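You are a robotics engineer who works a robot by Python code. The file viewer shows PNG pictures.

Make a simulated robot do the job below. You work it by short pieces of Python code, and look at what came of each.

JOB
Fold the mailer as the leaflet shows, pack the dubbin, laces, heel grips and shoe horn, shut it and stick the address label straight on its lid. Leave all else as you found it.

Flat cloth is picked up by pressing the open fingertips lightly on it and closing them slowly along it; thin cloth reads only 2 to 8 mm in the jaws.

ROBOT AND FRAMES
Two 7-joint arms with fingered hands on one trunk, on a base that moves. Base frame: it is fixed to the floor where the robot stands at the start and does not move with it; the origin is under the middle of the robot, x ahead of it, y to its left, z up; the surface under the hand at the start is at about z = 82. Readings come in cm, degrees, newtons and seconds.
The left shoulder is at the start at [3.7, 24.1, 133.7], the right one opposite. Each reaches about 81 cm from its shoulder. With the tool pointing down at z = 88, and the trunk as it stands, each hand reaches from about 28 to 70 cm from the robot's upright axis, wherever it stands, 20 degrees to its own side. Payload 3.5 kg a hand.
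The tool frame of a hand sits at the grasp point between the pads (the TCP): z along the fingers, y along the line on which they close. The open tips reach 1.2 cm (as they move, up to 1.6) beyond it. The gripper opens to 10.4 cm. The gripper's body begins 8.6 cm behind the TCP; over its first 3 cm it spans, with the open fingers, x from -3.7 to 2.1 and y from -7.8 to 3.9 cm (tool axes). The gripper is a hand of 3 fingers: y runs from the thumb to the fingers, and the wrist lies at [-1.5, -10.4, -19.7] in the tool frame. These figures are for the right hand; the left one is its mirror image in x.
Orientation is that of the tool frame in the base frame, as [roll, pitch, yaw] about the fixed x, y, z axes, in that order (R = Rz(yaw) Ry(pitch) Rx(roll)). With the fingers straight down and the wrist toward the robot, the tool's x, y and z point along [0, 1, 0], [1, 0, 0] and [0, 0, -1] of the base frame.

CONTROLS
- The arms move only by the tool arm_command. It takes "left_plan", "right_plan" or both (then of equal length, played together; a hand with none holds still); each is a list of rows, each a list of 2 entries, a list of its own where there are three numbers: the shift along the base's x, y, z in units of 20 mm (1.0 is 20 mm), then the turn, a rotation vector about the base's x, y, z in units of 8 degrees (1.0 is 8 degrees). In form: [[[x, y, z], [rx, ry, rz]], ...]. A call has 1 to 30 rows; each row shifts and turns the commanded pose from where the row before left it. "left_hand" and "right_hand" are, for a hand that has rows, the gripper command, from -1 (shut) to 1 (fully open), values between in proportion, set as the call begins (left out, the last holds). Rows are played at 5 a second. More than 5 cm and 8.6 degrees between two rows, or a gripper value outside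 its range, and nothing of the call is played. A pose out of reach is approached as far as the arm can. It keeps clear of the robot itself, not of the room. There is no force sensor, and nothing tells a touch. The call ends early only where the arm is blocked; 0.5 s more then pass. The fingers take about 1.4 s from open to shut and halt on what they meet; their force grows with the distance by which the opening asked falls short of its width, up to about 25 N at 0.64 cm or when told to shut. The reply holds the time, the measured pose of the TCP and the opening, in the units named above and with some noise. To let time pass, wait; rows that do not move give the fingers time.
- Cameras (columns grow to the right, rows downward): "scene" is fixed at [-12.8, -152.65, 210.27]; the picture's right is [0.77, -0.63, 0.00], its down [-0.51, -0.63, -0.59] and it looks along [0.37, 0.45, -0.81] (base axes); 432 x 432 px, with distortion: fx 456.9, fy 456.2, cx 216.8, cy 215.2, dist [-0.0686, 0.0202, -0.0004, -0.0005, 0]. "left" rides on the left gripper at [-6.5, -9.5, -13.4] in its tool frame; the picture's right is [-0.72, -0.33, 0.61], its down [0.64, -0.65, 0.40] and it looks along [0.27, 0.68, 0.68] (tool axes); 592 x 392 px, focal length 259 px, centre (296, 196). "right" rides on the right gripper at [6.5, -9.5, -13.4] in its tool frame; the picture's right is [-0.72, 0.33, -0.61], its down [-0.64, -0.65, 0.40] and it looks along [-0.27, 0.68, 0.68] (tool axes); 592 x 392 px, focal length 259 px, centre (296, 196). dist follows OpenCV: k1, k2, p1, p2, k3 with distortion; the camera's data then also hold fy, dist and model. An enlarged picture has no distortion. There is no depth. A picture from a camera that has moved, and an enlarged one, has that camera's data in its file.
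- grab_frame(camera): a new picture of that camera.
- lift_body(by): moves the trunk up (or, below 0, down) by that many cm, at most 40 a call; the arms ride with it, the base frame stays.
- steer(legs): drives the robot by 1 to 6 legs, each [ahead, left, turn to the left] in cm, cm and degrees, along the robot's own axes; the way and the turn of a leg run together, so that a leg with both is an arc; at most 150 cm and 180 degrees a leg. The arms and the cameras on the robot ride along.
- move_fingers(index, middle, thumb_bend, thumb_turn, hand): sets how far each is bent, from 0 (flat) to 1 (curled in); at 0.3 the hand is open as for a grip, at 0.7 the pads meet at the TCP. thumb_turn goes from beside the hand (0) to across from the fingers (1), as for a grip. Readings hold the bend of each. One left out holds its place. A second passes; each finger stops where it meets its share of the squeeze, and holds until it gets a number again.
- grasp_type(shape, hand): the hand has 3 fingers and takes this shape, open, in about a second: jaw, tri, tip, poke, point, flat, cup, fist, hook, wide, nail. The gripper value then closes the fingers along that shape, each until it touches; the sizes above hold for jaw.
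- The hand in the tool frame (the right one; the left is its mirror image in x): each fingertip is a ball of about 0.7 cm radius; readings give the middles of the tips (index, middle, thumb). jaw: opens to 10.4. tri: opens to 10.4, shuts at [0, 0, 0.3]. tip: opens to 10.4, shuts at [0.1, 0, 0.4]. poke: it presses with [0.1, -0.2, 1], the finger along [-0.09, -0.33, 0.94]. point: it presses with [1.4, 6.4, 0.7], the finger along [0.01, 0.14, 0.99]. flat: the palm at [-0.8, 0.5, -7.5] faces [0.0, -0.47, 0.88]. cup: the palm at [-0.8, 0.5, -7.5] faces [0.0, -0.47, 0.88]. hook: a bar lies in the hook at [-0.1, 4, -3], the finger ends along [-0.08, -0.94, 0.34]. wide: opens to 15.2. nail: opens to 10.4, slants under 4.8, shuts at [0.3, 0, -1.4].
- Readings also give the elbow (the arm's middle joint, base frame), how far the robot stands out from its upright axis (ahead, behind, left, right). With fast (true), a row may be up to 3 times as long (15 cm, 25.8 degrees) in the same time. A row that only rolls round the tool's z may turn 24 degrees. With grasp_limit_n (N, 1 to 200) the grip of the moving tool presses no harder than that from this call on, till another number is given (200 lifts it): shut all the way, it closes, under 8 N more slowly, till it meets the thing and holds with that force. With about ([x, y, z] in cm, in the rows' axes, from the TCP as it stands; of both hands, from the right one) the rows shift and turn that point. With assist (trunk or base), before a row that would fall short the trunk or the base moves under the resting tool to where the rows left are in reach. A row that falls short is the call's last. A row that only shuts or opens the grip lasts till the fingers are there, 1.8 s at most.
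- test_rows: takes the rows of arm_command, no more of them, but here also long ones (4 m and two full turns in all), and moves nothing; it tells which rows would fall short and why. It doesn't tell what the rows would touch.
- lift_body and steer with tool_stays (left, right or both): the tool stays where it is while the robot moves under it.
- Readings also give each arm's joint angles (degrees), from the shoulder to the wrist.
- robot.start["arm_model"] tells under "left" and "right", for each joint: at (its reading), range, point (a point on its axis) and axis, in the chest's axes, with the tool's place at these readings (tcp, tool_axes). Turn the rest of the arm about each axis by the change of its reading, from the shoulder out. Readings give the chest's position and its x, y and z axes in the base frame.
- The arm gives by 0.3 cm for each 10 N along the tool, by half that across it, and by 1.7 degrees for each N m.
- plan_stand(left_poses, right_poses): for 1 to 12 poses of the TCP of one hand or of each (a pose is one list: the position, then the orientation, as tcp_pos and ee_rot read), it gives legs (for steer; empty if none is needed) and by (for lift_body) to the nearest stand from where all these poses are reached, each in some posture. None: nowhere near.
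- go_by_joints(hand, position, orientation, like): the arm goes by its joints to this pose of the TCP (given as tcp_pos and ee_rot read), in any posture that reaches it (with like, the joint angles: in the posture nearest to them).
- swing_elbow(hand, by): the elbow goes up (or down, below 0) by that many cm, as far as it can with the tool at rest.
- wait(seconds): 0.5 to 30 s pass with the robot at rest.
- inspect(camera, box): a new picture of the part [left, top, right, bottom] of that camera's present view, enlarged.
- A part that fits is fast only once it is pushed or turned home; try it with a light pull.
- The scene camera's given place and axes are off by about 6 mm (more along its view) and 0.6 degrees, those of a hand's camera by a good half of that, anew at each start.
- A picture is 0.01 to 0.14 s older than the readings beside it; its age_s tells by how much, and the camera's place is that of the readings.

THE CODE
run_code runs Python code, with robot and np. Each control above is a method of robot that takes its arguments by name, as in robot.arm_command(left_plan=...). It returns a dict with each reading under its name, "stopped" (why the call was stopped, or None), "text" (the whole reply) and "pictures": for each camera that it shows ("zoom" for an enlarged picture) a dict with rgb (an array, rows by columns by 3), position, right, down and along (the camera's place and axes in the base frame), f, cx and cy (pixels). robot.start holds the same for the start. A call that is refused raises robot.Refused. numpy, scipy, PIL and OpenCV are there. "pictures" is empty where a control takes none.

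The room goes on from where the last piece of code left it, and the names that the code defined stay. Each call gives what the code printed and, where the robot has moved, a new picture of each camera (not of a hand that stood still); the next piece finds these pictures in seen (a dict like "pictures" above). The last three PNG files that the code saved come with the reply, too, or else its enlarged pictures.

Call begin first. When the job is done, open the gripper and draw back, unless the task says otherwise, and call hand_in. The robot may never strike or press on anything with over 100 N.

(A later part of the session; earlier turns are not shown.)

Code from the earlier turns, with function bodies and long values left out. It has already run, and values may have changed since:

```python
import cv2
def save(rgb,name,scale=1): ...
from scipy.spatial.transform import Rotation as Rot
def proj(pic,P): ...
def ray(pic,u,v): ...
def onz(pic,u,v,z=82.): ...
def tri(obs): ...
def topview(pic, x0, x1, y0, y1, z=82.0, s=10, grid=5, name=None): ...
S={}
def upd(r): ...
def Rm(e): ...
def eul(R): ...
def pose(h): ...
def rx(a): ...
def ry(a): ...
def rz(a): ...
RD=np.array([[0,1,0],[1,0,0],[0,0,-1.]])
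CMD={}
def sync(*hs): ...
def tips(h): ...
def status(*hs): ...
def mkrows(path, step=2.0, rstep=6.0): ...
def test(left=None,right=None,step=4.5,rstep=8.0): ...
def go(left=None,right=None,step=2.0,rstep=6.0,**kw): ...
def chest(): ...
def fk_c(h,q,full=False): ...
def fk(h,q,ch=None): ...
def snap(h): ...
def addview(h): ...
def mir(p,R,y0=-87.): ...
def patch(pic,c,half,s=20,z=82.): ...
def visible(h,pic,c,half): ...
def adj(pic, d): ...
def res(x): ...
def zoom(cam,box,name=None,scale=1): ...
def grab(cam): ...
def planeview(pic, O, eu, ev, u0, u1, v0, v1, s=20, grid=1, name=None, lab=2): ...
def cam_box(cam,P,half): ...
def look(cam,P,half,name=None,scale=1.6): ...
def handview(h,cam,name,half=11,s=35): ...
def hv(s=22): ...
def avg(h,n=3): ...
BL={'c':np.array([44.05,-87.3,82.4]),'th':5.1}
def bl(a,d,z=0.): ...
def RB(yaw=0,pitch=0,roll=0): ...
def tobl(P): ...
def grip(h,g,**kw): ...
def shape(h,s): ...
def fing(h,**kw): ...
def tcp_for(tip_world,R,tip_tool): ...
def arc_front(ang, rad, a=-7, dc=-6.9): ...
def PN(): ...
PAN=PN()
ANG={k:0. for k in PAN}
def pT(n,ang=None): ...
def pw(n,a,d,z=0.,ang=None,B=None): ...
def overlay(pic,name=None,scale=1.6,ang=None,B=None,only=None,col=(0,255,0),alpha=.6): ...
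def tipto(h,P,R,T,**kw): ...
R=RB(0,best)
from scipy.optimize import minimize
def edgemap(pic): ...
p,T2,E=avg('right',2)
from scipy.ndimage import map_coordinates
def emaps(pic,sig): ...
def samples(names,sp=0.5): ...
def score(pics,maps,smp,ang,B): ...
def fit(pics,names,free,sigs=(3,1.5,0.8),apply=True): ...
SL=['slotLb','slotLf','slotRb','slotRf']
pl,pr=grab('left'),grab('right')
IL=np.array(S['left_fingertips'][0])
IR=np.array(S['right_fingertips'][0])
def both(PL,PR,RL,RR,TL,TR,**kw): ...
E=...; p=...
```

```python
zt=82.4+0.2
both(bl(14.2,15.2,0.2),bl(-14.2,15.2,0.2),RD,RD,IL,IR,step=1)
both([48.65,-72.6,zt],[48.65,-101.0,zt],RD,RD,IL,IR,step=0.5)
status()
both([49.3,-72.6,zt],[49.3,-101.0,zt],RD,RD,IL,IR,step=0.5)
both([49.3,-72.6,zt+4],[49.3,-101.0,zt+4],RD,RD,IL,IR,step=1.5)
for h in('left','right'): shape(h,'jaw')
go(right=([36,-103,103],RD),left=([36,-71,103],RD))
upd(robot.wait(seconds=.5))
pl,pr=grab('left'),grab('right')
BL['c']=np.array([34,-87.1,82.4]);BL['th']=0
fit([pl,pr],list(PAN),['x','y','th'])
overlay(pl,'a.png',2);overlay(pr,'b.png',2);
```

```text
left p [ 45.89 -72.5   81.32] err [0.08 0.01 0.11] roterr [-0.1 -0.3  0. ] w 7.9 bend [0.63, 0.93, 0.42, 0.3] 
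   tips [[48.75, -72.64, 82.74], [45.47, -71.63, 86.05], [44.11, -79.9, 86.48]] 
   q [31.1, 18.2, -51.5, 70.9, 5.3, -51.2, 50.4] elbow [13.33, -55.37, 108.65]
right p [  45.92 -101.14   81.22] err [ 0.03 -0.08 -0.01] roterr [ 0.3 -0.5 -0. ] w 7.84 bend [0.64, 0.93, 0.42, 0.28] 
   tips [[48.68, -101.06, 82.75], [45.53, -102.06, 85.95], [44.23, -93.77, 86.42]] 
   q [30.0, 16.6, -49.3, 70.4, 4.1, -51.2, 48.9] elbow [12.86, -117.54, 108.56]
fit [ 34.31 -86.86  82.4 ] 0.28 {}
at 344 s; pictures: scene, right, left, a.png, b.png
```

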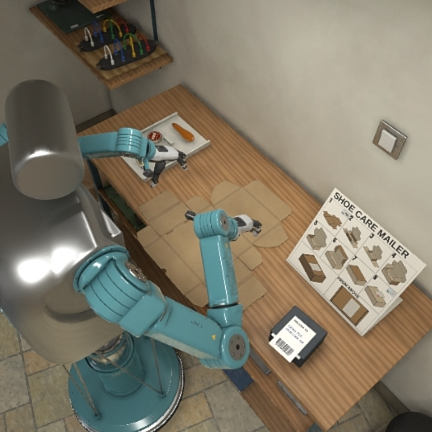

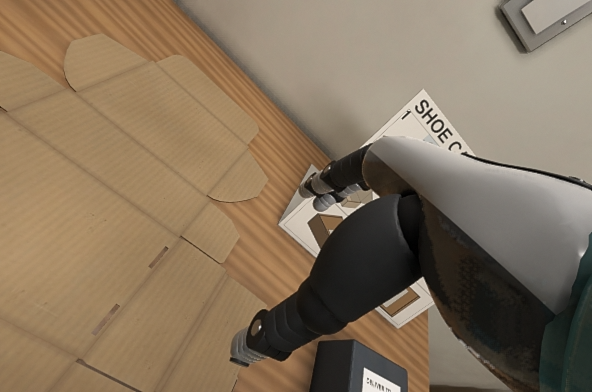

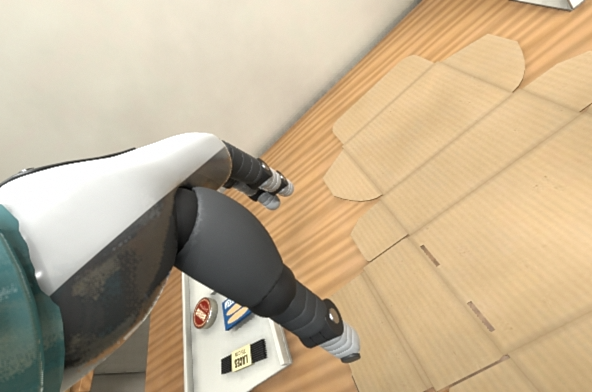

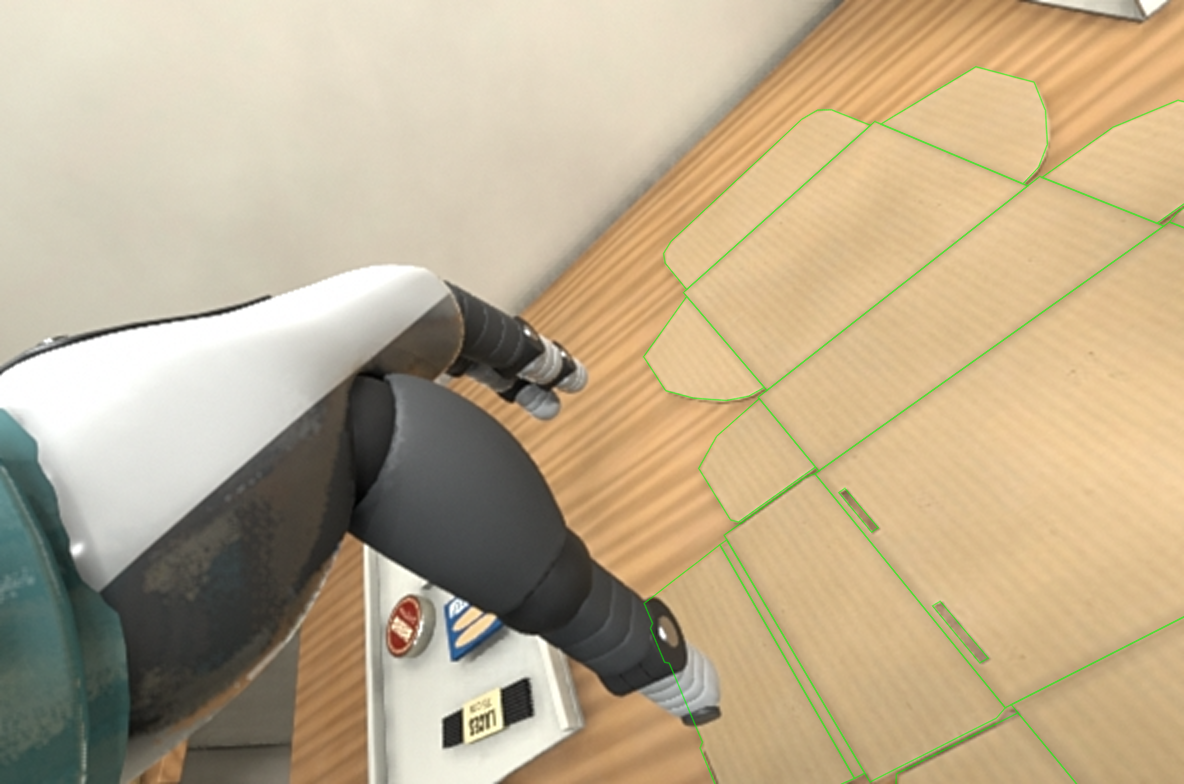

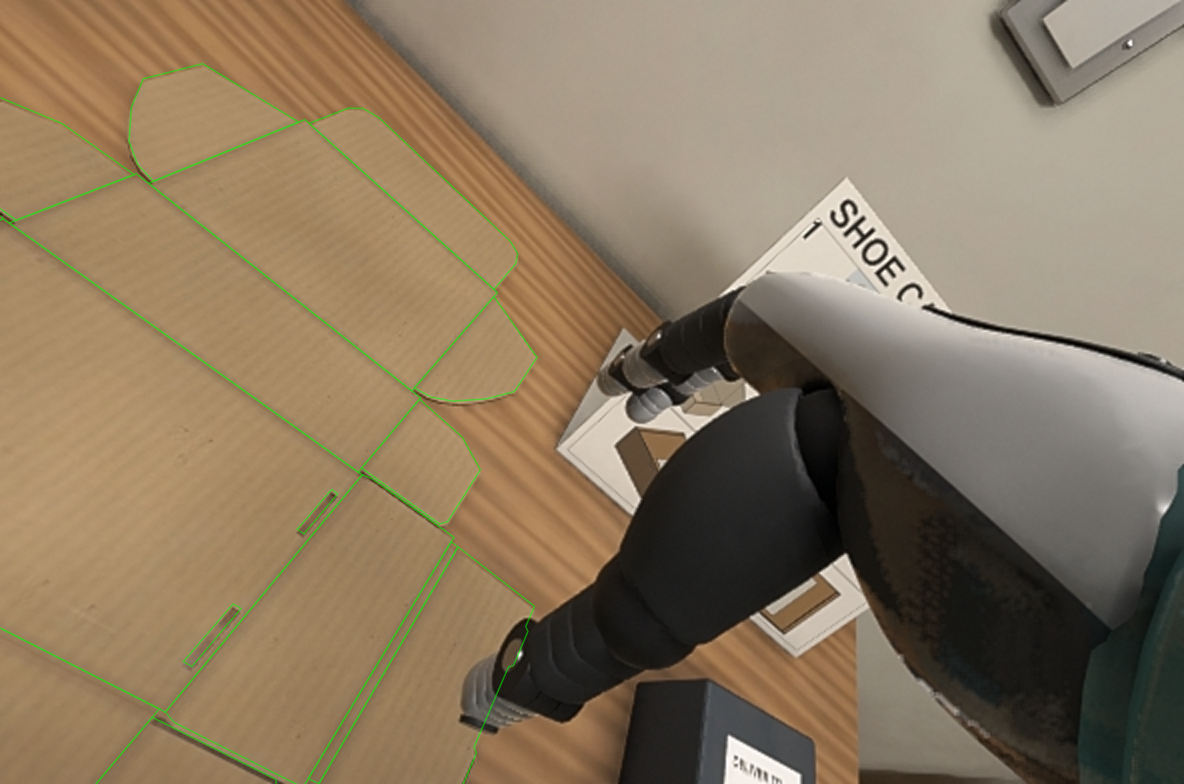

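```python
upd(robot.steer(legs=[[-5,0,0]]));sync();print(S['robot x, y, heading'])
shape('right','nail');grip('right',-0.2);robot.wait(seconds=1)
fing('right',index=0.0,middle=0.0);upd(robot.wait(seconds=2.5));print(S['right_fingertips'])
TH=np.array(S['right_fingertips'][2])
def front_pt(phi,r=5.6,a=-6,off=0.85):
    c,s=np.cos(np.radians(phi)),np.sin(np.radians(phi))
    return bl(a,-7.1-r*c-off*s,-0.07+r*s-off*c)
def fp_pose(phi,**k):
    R=RB(0,np.interp(phi,[0,90],[-22,0])); return tcp_for(front_pt(phi,**k),R,TH),R
R0=RB(0,-22)
pre=[(tcp_for(bl(-6,-16.5,6),R0,TH),R0),(tcp_for(bl(-6,-16.5,-2.2),R0,TH),R0),(tcp_for(bl(-6,-12.7,-2.2),R0,TH),R0)]
print(test(right=pre+[fp_pose(p) for p in range(0,131,15)]))
print(test(left=[(bl(6,2,10),RB(-90)),(bl(6,2,0.6),RB(-90))]))
go(right=pre[0]);go(left=[(bl(6,2,10),RB(-90)),(bl(6,2,2),RB(-90))]);go(left=(bl(6,2,0.6),None),step=.7)
go(right=pre[1]);status()
```

```text
[-11.04, -87.41, -0.2]
[[1.24, 9.52, -2.47], [-0.97, 8.74, -0.74], [0.12, -2.97, -1.51]]
every row is in reach
right fingertips at the last pose, as now bent (base frame): [[42.0, -91.8, 88.6], [41.1, -94.0, 86.9], [29.5, -93.0, 87.7]]
every row is in reach
left fingertips at the last pose, as now bent (base frame): [[35.9, -86.7, 82.7], [37.6, -86.8, 82.6], [36.4, -74.9, 82.8]]
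left p [ 36.45 -81.03  83.25] err [ 0.17 -0.18  0.25] roterr [-0.9  -0.2  -0.19] w 10.22 bend [0.3, 0.3, 0.3, 0.97] 
   tips [[35.8, -86.77, 83.04], [37.53, -86.93, 82.99], [36.35, -75.0, 82.94]] 
   q [45.5, 11.7, -55.9, 48.3, 81.0, -58.9, -76.7] elbow [14.26, -59.12, 112.79]
right p [ 21.32 -93.15  80.16] err [ 0.16 -0.1   0.25] roterr [0.2  0.3  0.02] w 11.1 bend [0.0, 0.0, 0.4, 1.0] 
   tips [[29.25, -91.89, 85.98], [30.52, -94.09, 85.8], [18.0, -93.05, 80.47]] 
   q [4.8, 20.3, -70.5, 93.2, -53.2, -64.3, 92.9] elbow [-5.26, -119.05, 104.48]
at 365 s; pictures: scene, right, left
```

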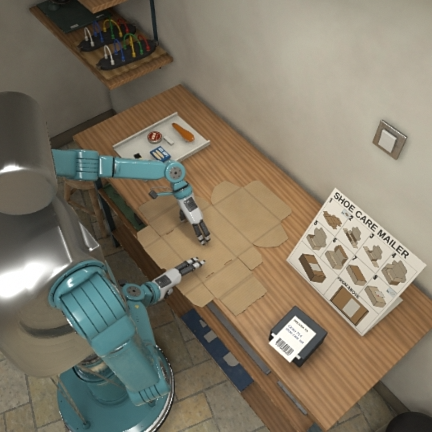

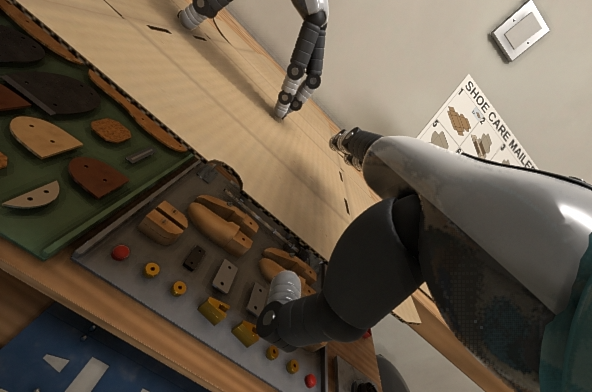

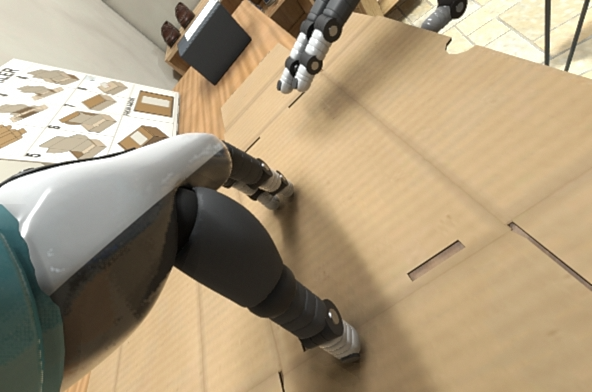

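```python
def resync(*hs,n=4):
    P={h:[] for h in hs};Q={h:[] for h in hs}
    for i in range(n):
        upd(robot.wait(seconds=0.5))
        for h in hs: p,R=pose(h);P[h].append(p);Q[h].append(R)
    for h in hs: CMD[h]=(np.mean(P[h],0),Rot.from_matrix(np.array(Q[h])).mean().as_matrix())
resync('right')
go(right=pre[1]);go(right=pre[2],step=1)
go(right=[fp_pose(p) for p in range(0,46,5)],step=1)
status('right'); p1=grab('left')
go(right=[fp_pose(p) for p in range(50,91,5)],step=1)
status('right'); p2=grab('left')
ANG['front']=45;im1=overlay(p1,scale=1.3);ANG['front']=90;im2=overlay(p2,scale=1.3)
save(np.hstack([im1,im2]),'a.png')
go(right=[fp_pose(p) for p in range(85,29,-5)],step=1)
upd(robot.wait(seconds=1))
pl,pr=grab('left'),grab('right')
```

```text
right p [ 25.71 -93.2   84.39] err [-0.17 -0.18 -0.38] roterr [-0.2  -0.1   0.42] w 11.38 bend [0.0, 0.0, 0.39, 1.0] 
   tips [[34.56, -91.84, 88.64], [35.8, -94.03, 88.25], [22.44, -93.27, 85.17]] 
   q [13.0, 20.8, -64.8, 102.8, -27.4, -69.7, 73.1] elbow [-0.87, -119.68, 105.47]
right p [ 29.28 -93.05  86.31] err [-0.08 -0.04 -0.11] roterr [-0.3  -0.4   0.62] w 11.38 bend [0.0, 0.0, 0.39, 1.0] 
   tips [[38.76, -91.65, 88.84], [39.91, -93.84, 88.23], [26.21, -93.12, 87.69]] 
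   q [21.2, 17.7, -58.8, 100.1, -7.3, -75.4, 61.2] elbow [3.26, -118.1, 106.17]
at 378 s; pictures: scene, right, left, a.png
```

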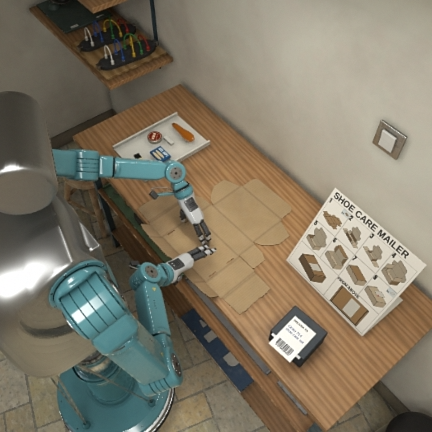

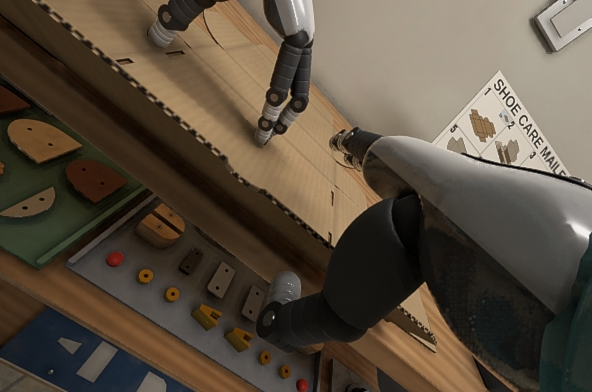

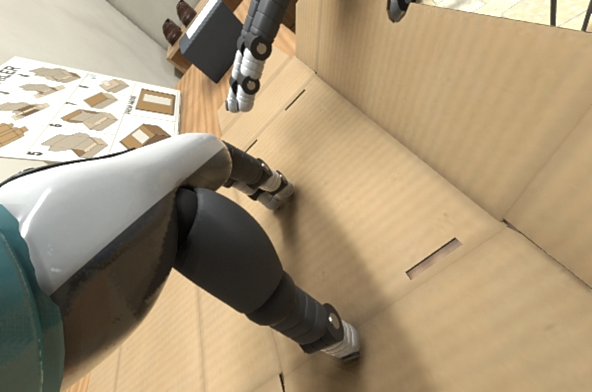

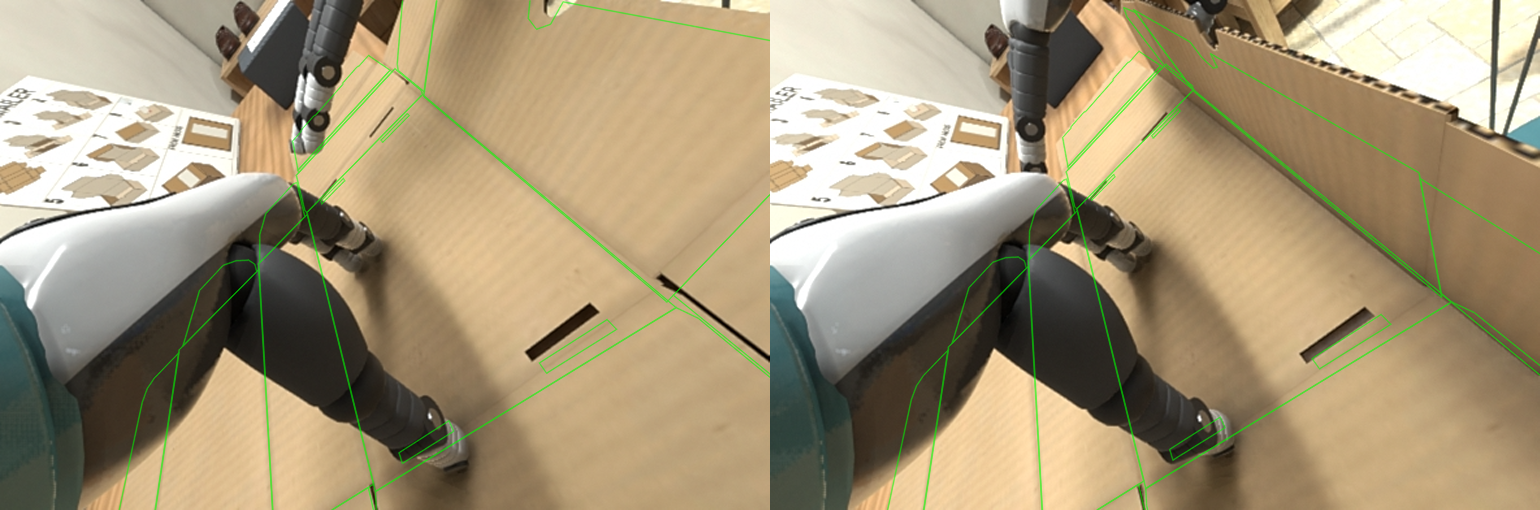

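```python
def scan(pics,names,key,vals,sig=1.5):
    smp=samples(names);maps=[emaps(p,sig) for p in pics];out=[]
    for v in vals:
        a=dict(ANG);a[key]=v;out.append(score(pics,maps,smp,a,BL))
    out=np.array(out);i=np.argsort(-out)[:4];print(key,[(float(vals[j]),round(out[j],1)) for j in i]);return float(vals[i[0]])
ps=zoom('scene',[120,160,300,340])
fit([pl,pr],SL+['soL','soR','floor'],['x','y','th'])
ANG['front']=scan([pl,pr,ps],['front','feL','feR'],'front',np.arange(20,100,1.))
overlay(pl,'a.png',2);overlay(pr,'b.png',2);overlay(ps,'c.png',2);
```

```text
fit [ 34.65 -87.22  82.4 ] 1.9 {}
front [(47.0, np.float64(352.6)), (46.0, np.float64(349.0)), (48.0, np.float64(348.5)), (45.0, np.float64(337.5))]
at 380 s; pictures: a.png, b.png, c.png
```

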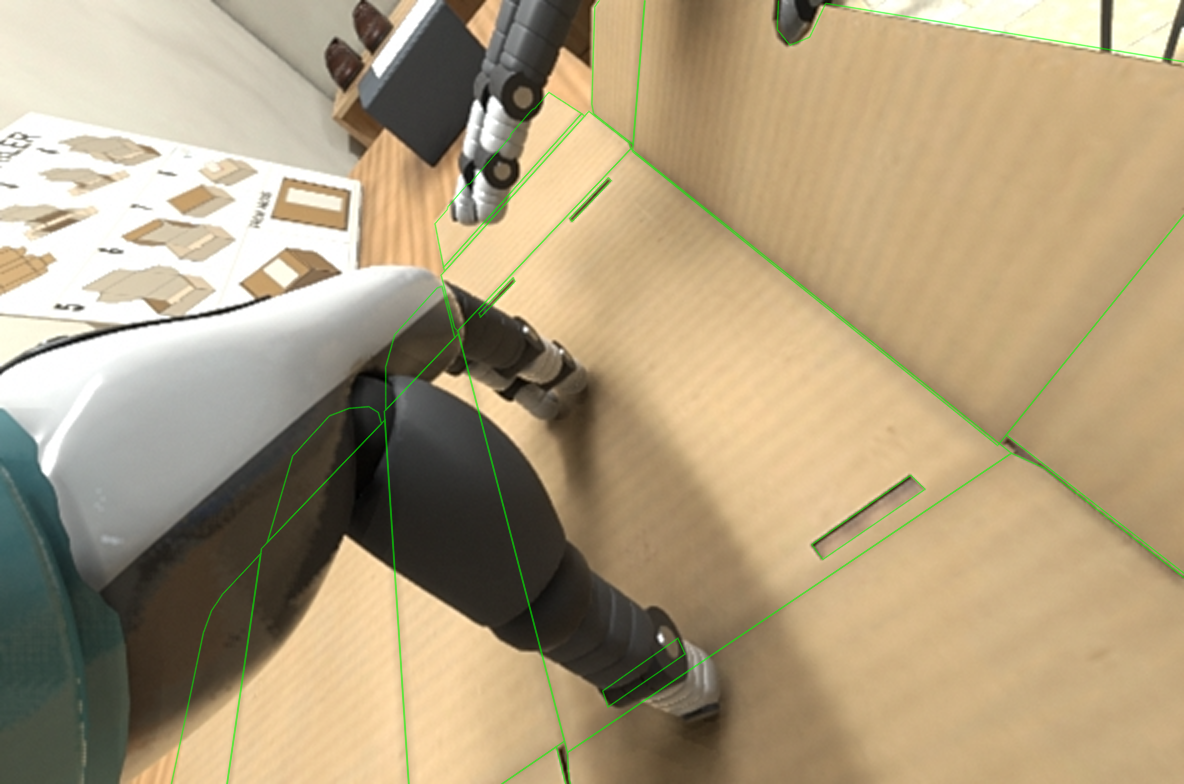

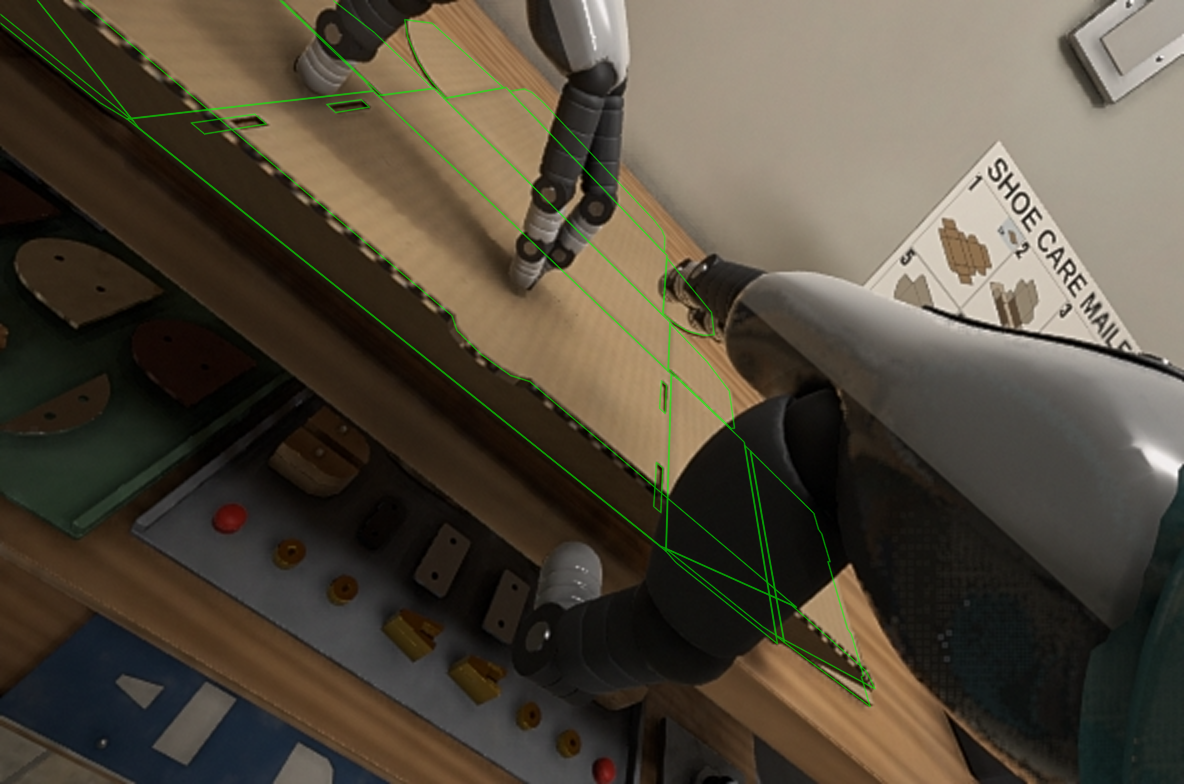

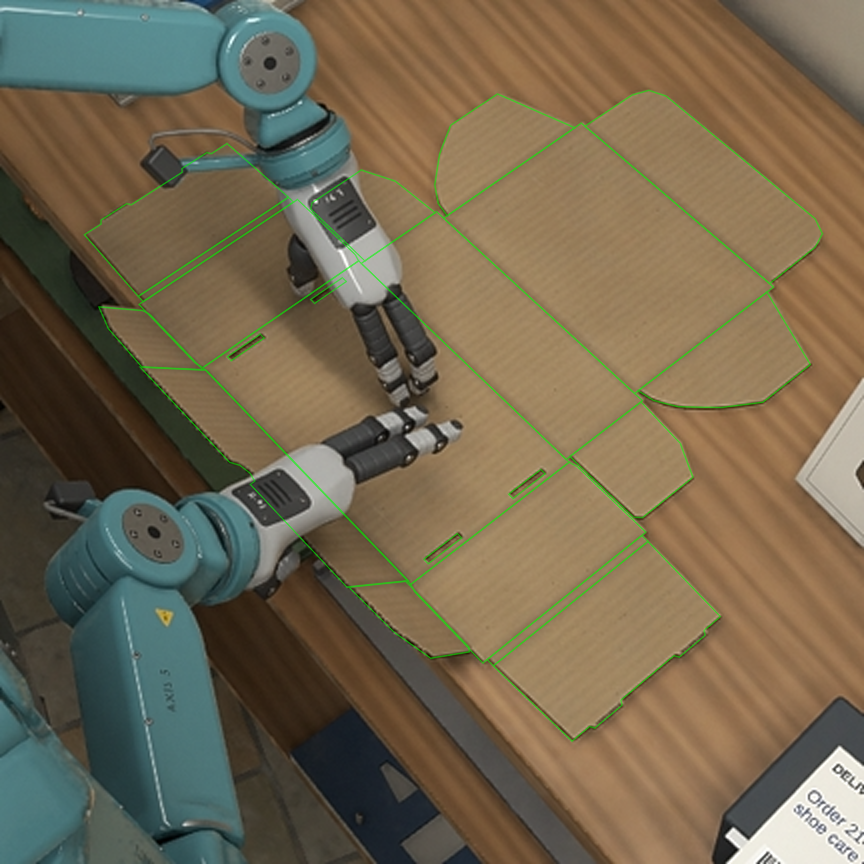

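```python
go(left=(CMD['left'][0]+[0,0,-0.2],None))
go(right=[fp_pose(p) for p in range(35,136,5)],step=1)
status(); p2=grab('left');ps2=zoom('scene',[120,160,300,340])
go(right=[fp_pose(p) for p in range(130,59,-5)],step=1)
upd(robot.wait(seconds=1))
pl,pr=grab('left'),grab('right');ps=zoom('scene',[120,160,300,340])
fit([pl,ps],SL+['soL','soR','floor','siL','siR','lid','wL','wR','tuck'],['x','y','th'])
ANG['front']=scan([p2,ps2],['front','feL','feR'],'front',np.arange(100,150,1.));overlay(p2,'b.png',2)
ANG['front']=scan([pl,pr,ps],['front','feL','feR'],'front',np.arange(50,120,1.))
overlay(pl,'a.png',2);overlay(ps,'c.png',2);
```

```text
left p [ 36.62 -81.14  83.28] err [ 0.34 -0.29  0.48] roterr [-1.09 -0.61  0.71] w 9.59 bend [0.3, 0.3, 0.35, 0.97] 
   tips [[36.06, -87.1, 83.03], [37.8, -87.04, 82.95], [36.56, -75.22, 83.08]] 
   q [45.4, 11.6, -55.8, 48.2, 80.8, -58.0, -76.4] elbow [14.08, -59.24, 112.34]
right p [ 34.04 -93.29  85.29] err [-0.04  0.07 -0.09] roterr [-0.2  -0.11  0.  ] w 11.35 bend [0.0, 0.0, 0.39, 1.0] 
   tips [[43.51, -91.73, 87.77], [44.69, -93.9, 87.15], [30.92, -93.31, 86.74]] 
   q [27.2, 15.5, -57.8, 89.3, -2.1, -68.8, 58.2] elbow [6.35, -116.98, 107.48]
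fit [ 34.77 -87.2   82.4 ] 2.51 {}
front [(133.0, np.float64(245.4)), (132.0, np.float64(243.5)), (134.0, np.float64(242.8)), (135.0, np.float64(242.3))]
front [(90.0, np.float64(395.8)), (89.0, np.float64(393.8)), (91.0, np.float64(391.3)), (88.0, np.float64(385.3))]
at 393 s; pictures: scene, right, b.png, a.png, c.png
```

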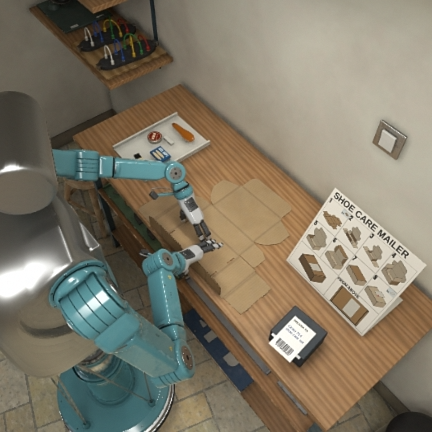

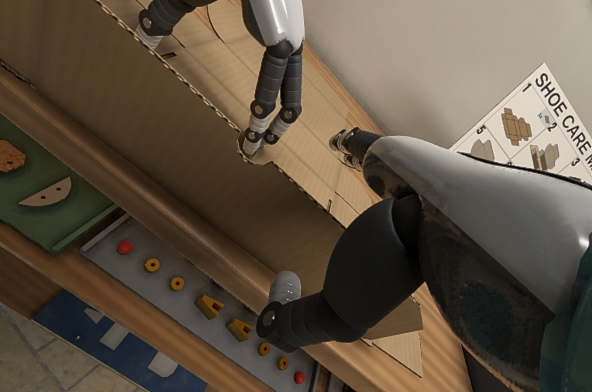

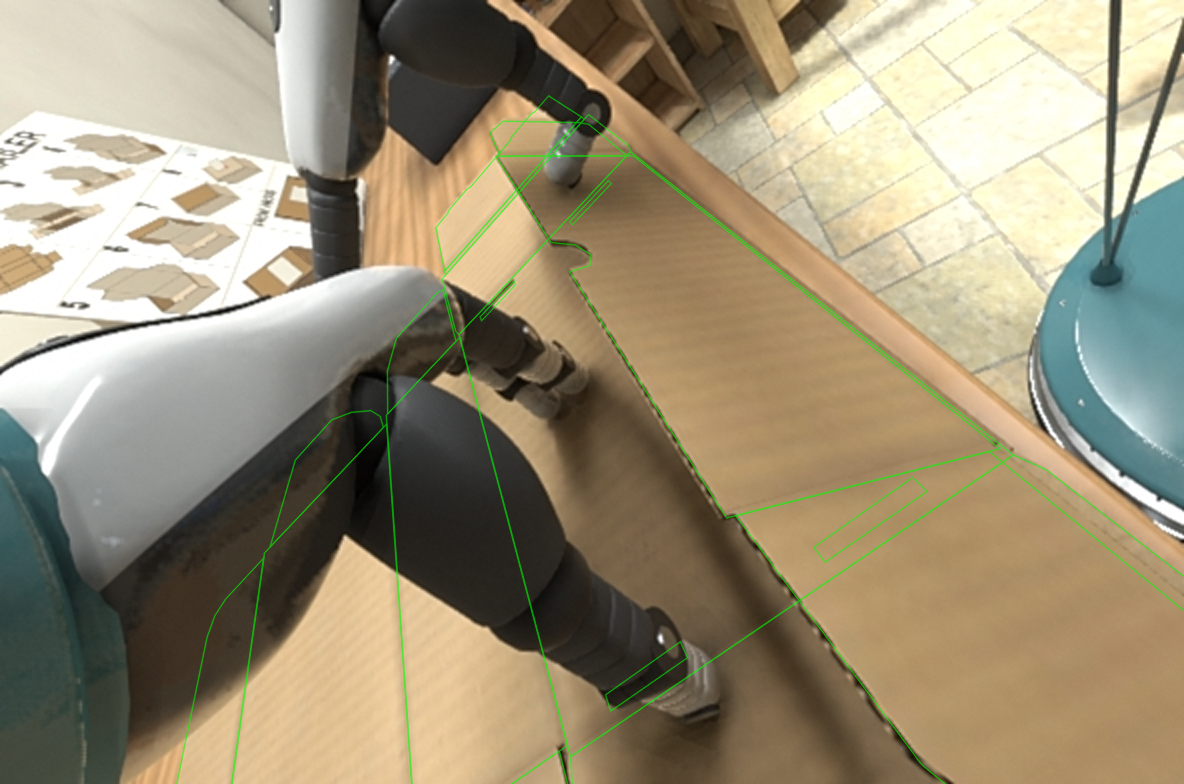

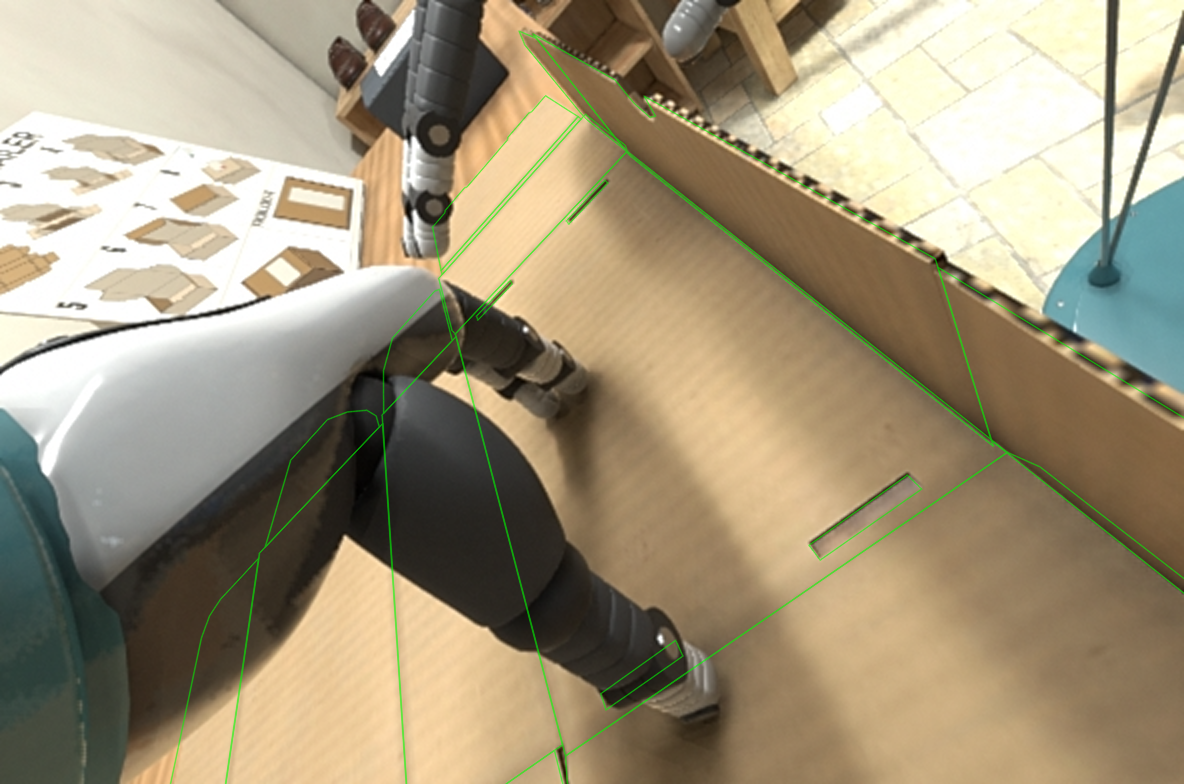

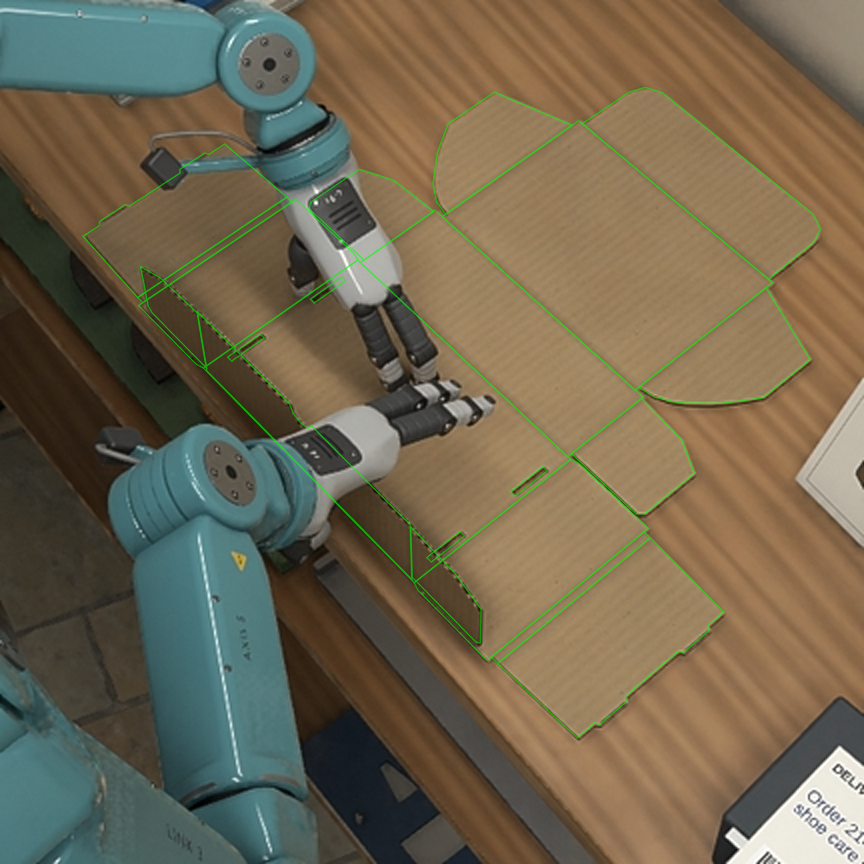

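```python
go(right=(CMD['right'][0]+[-2.5,0,0],None));go(right=(CMD['right'][0]+[0,0,9],RB()))
go(left=(bl(6,2,6),None));go(left=(bl(24,10,16),RB(-90)))
shape('right','jaw');grip('right',-0.1)
fing('left',index=0,middle=0,thumb_bend=1,thumb_turn=1);upd(robot.wait(seconds=2.5))
go(right=(bl(-4,-7.2,14),RB()))
resync('left','right')
print(S['left_fingertips'],S['left_bend'],S['right_fingertips'])
ML=np.array(S['left_fingertips'][1])
RL=RB(-90,-3)
def wing_pt(phi,a=12.5,r=11.6,off=2.5):
    c,s=np.cos(np.radians(phi)),np.sin(np.radians(phi))
    return bl(a,7.1+r*c+off*s,r*s-off*c)
P=[(tcp_for(p,RL,ML),RL) for p in [bl(20,19,6),bl(20,19,1.0),bl(12.5,19,1.0)]+[wing_pt(f,off=np.interp(f,[20,90],[3,2.5])) for f in range(20,141,15)]]
print(test(left=P))
pr=grab('right');ps=zoom('scene',[120,130,300,310])
ANG['front']=scan([pr,ps],['front','feL','feR'],'front',np.arange(70,100,1.))
overlay(ps,'a.png',2);
```

```text
[[-1.21, 9.6, -2.47], [1.1, 10.57, -1.97], [-3.7, 4.06, -4.88]] [0.0, 0.0, 0.97, 0.06] [[0.64, 3.1, 0.37], [-1.19, 3.1, 0.43], [0.0, -3.19, 0.31]]
left hand would fall short: row 1, 2, 3, 4, 5, 6 (row 1: the arm is stretched; short by 0.4 cm and 0.0 degrees; another posture of the arm reaches the last pose; with assist the robot looks for a place from which the rows are in reach)
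left fingertips at the last pose, as now bent (base frame): [[31.9, -73.9, 92.2], [34.2, -74.8, 91.7], [29.0, -68.4, 94.3]]
front [(90.0, np.float64(280.4)), (70.0, np.float64(280.0)), (91.0, np.float64(278.4)), (89.0, np.float64(275.4))]
at 411 s; pictures: scene, right, left, a.png
```

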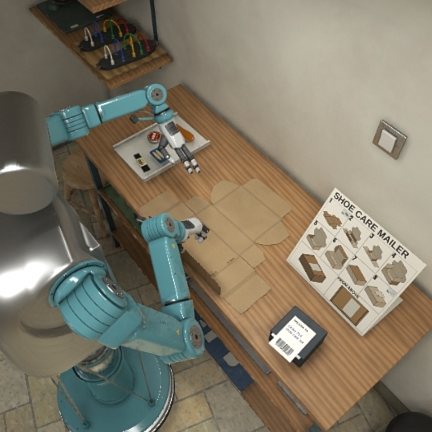

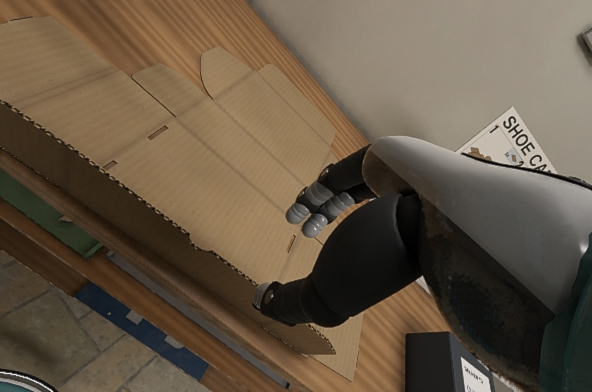

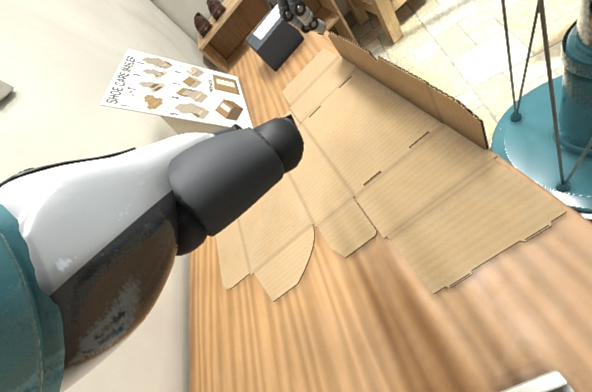

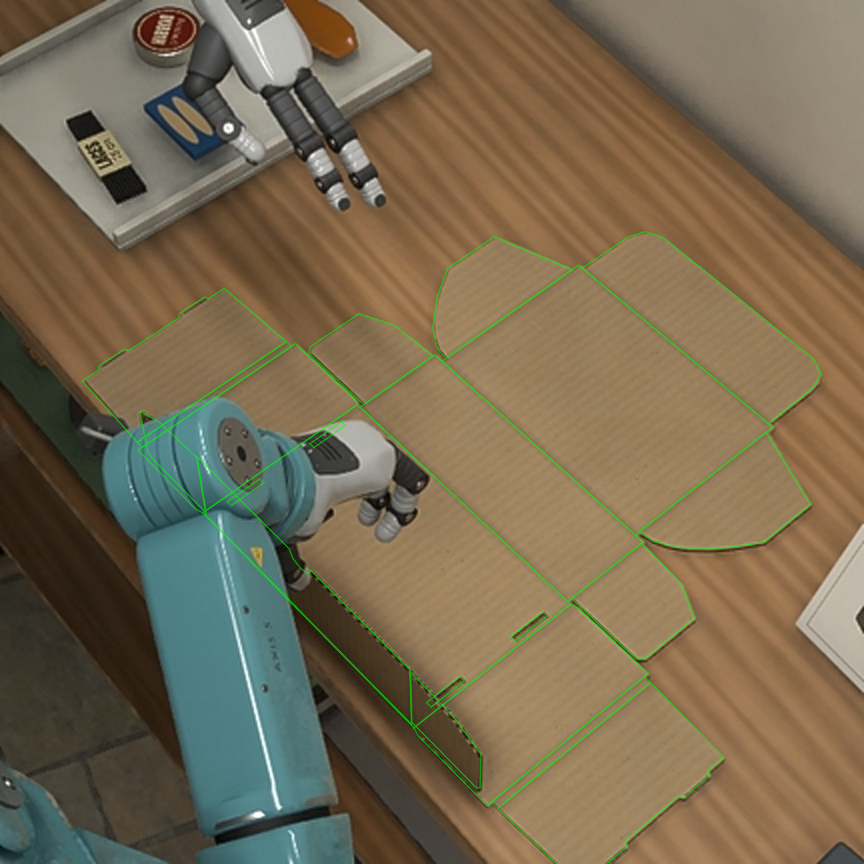

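```python
upd(robot.steer(legs=[[5,0,0]],tool_stays='both'))
r=upd(robot.lift_body(by=-5,tool_stays='both'));print(S['chest position'],S['chest axes'],S['robot x, y, heading'])
shape('left','point');fing('left',index=0,middle=0);upd(robot.wait(seconds=2.5))
resync('left','right');print(S['left_fingertips'],S['left_bend']);status()
ML=np.array(S['left_fingertips'][1])
P=[(tcp_for(p,RL,ML),RL) for p in [bl(20,19,6),bl(20,19,1.0),bl(12.5,19,1.0)]+[wing_pt(f,off=np.interp(f,[20,90],[3,2.5])) for f in range(20,141,15)]]
print(test(left=P))
print(test(right=[(bl(-4,-7.2,5),RB()),(bl(-4,-4.4,15.8),RB(0,12)),(bl(-4,-7.2,12),RB()),(bl(-2,1.5,12),RB(90)),(bl(-2,1.5,0.6),RB(90))]))
```

```text
[-3.43, -87.08, 128.97] [[0.9975, 0.0011, -0.0701], [-0.0011, 1.0, 0.0], [0.0701, 0.0001, 0.9975]] [-6.09, -87.52, 0.0]
[[-1.12, 9.6, -2.52], [1.04, 10.56, -2.01], [-1.67, 2.98, -2.55]] [0.0, 0.0, 1.0, 0.62]
left p [ 43.82 -62.93  98.51] err [0. 0. 0.] roterr [ 0.  0. -0.] w 5.13 bend [0.0, 0.0, 1.0, 0.62] 
   tips [[43.12, -72.57, 101.03], [45.32, -73.43, 100.52], [42.28, -65.98, 101.06]] 
   q [56.2, 43.1, -47.3, 78.2, 94.1, -81.4, -65.2] elbow [18.42, -43.96, 116.28]
right p [ 28.   -91.44  96.12] err [0. 0. 0.] roterr [0. 0. 0.] w 4.69 bend [0.52, 0.52, 0.52, 1.0] 
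   tips [[31.07, -90.66, 95.75], [31.15, -92.48, 95.69], [24.81, -91.59, 95.81]] 
   q [25.0, 14.8, -59.2, 131.7, -6.0, -109.6, 55.8] elbow [10.89, -116.39, 101.43]
left hand would fall short: row 4, 5, 6 (row 4: the arm is stretched; short by 4.0 cm and 1.0 degrees; another posture of the arm reaches the last pose; with assist the robot looks for a place from which the rows are in reach)
left fingertips at the last pose, as now bent (base frame): [[31.9, -73.8, 92.2], [34.1, -74.7, 91.8], [31.0, -67.2, 92.0]]
every row is in reach
right fingertips at the last pose, as now bent (base frame): [[35.6, -86.0, 82.7], [37.3, -85.9, 82.7], [36.4, -92.3, 82.7]]
at 422 s; pictures: scene
```

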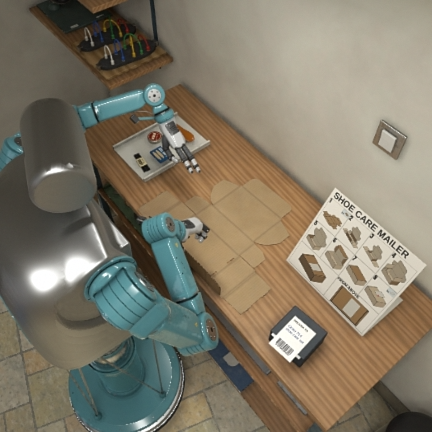

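```python
upd(robot.steer(legs=[[2,0,0]],tool_stays='both'));resync('left','right');print(S['robot x, y, heading'],S['chest position'])
def RLf(phi): return RB(np.interp(phi,[20,60],[-78,-92]),-3)
P=[(tcp_for(p,RLf(0),ML),RLf(0)) for p in [bl(19,18.5,6),bl(19,18.5,1.0),bl(12.5,19,1.0)]]+[(tcp_for(wing_pt(f,off=np.interp(f,[20,90],[3,2.5])),RLf(f),ML),RLf(f)) for f in range(20,141,15)]
print(test(left=P))
print(test(right=[(bl(-4,-7.2,5),RB()),(bl(-4,-4.4,15.8),RB(0,3))]))
go(right=(bl(-4,-7.2,10),RB()));go(right=(bl(-4,-7.2,5),RB()),step=1.2)
grip('right',-1,grasp_limit_n=10);upd(robot.wait(seconds=.5));status('right')
```

```text
[-4.01, -86.97, -0.2] [-1.45, -87.09, 128.91]
every row is in reach
left fingertips at the last pose, as now bent (base frame): [[31.9, -73.7, 92.3], [34.0, -74.7, 91.8], [31.2, -67.2, 92.1]]
every row is in reach
right fingertips at the last pose, as now bent (base frame): [[33.5, -90.7, 97.7], [33.6, -92.4, 97.7], [27.3, -91.5, 98.2]]
right p [ 27.79 -91.66  87.44] err [ 0.04 -0.15  0.04] roterr [-0.1  -0.    0.09] w 0.0 bend [0.7, 0.71, 0.69, 1.0] 
   tips [[27.97, -91.01, 86.98], [28.23, -92.72, 87.22], [26.71, -91.73, 87.19]] 
   q [16.8, 20.4, -65.4, 123.6, -13.4, -93.9, 63.0] elbow [8.2, -119.13, 100.74]
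at 430 s; pictures: scene, right
```

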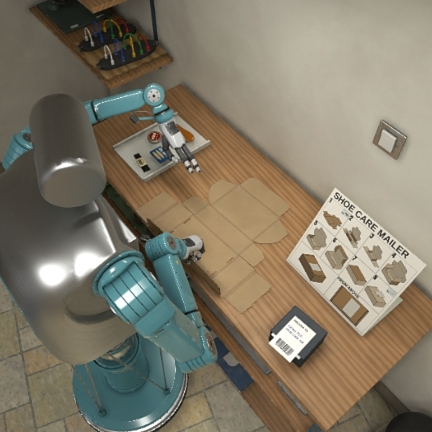

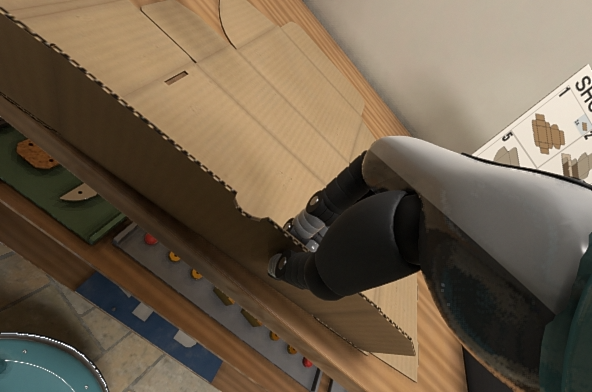

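```python
def tiltpt(psi,a=-4,d=-7.2,z=5):
    c,s=np.cos(np.radians(psi)),np.sin(np.radians(psi)); L=35.1-d
    return bl(a,35.1-L*c+z*s,L*s+z*c)
go(right=[(tiltpt(p),RB(0,p*0.2)) for p in (3,6,9,12,15)],step=1)
go(left=(tcp_for(bl(19.5,18.5,6),RLf(0),ML),RLf(0)))
status()
look('left',bl(14,19,3),12,'a.png',2);ps=zoom('scene',[120,130,300,310],'b.png',2)
```

```text
left p [ 48.99 -56.91  85.85] err [0.21 0.15 0.01] roterr [-0.02  0.1  -0.21] w 5.09 bend [0.0, 0.0, 1.0, 0.61] 
   tips [[50.25, -66.35, 88.87], [52.58, -66.77, 88.41], [48.04, -60.26, 88.56]] 
   q [50.4, 34.8, -43.6, 46.2, 94.4, -71.2, -86.3] elbow [20.61, -47.27, 112.09]
right p [ 30.38 -91.43  98.28] err [-0.11 -0.04  0.1 ] roterr [-0.2  -0.11 -0.01] w 0.0 bend [0.7, 0.71, 0.68, 1.0] 
   tips [[30.54, -90.78, 97.81], [30.87, -92.48, 97.89], [29.35, -91.61, 98.03]] 
   q [28.8, 12.3, -56.2, 131.6, -0.3, -115.3, 54.8] elbow [14.52, -115.18, 102.42]
at 436 s; pictures: scene, right, left, a.png, b.png
```

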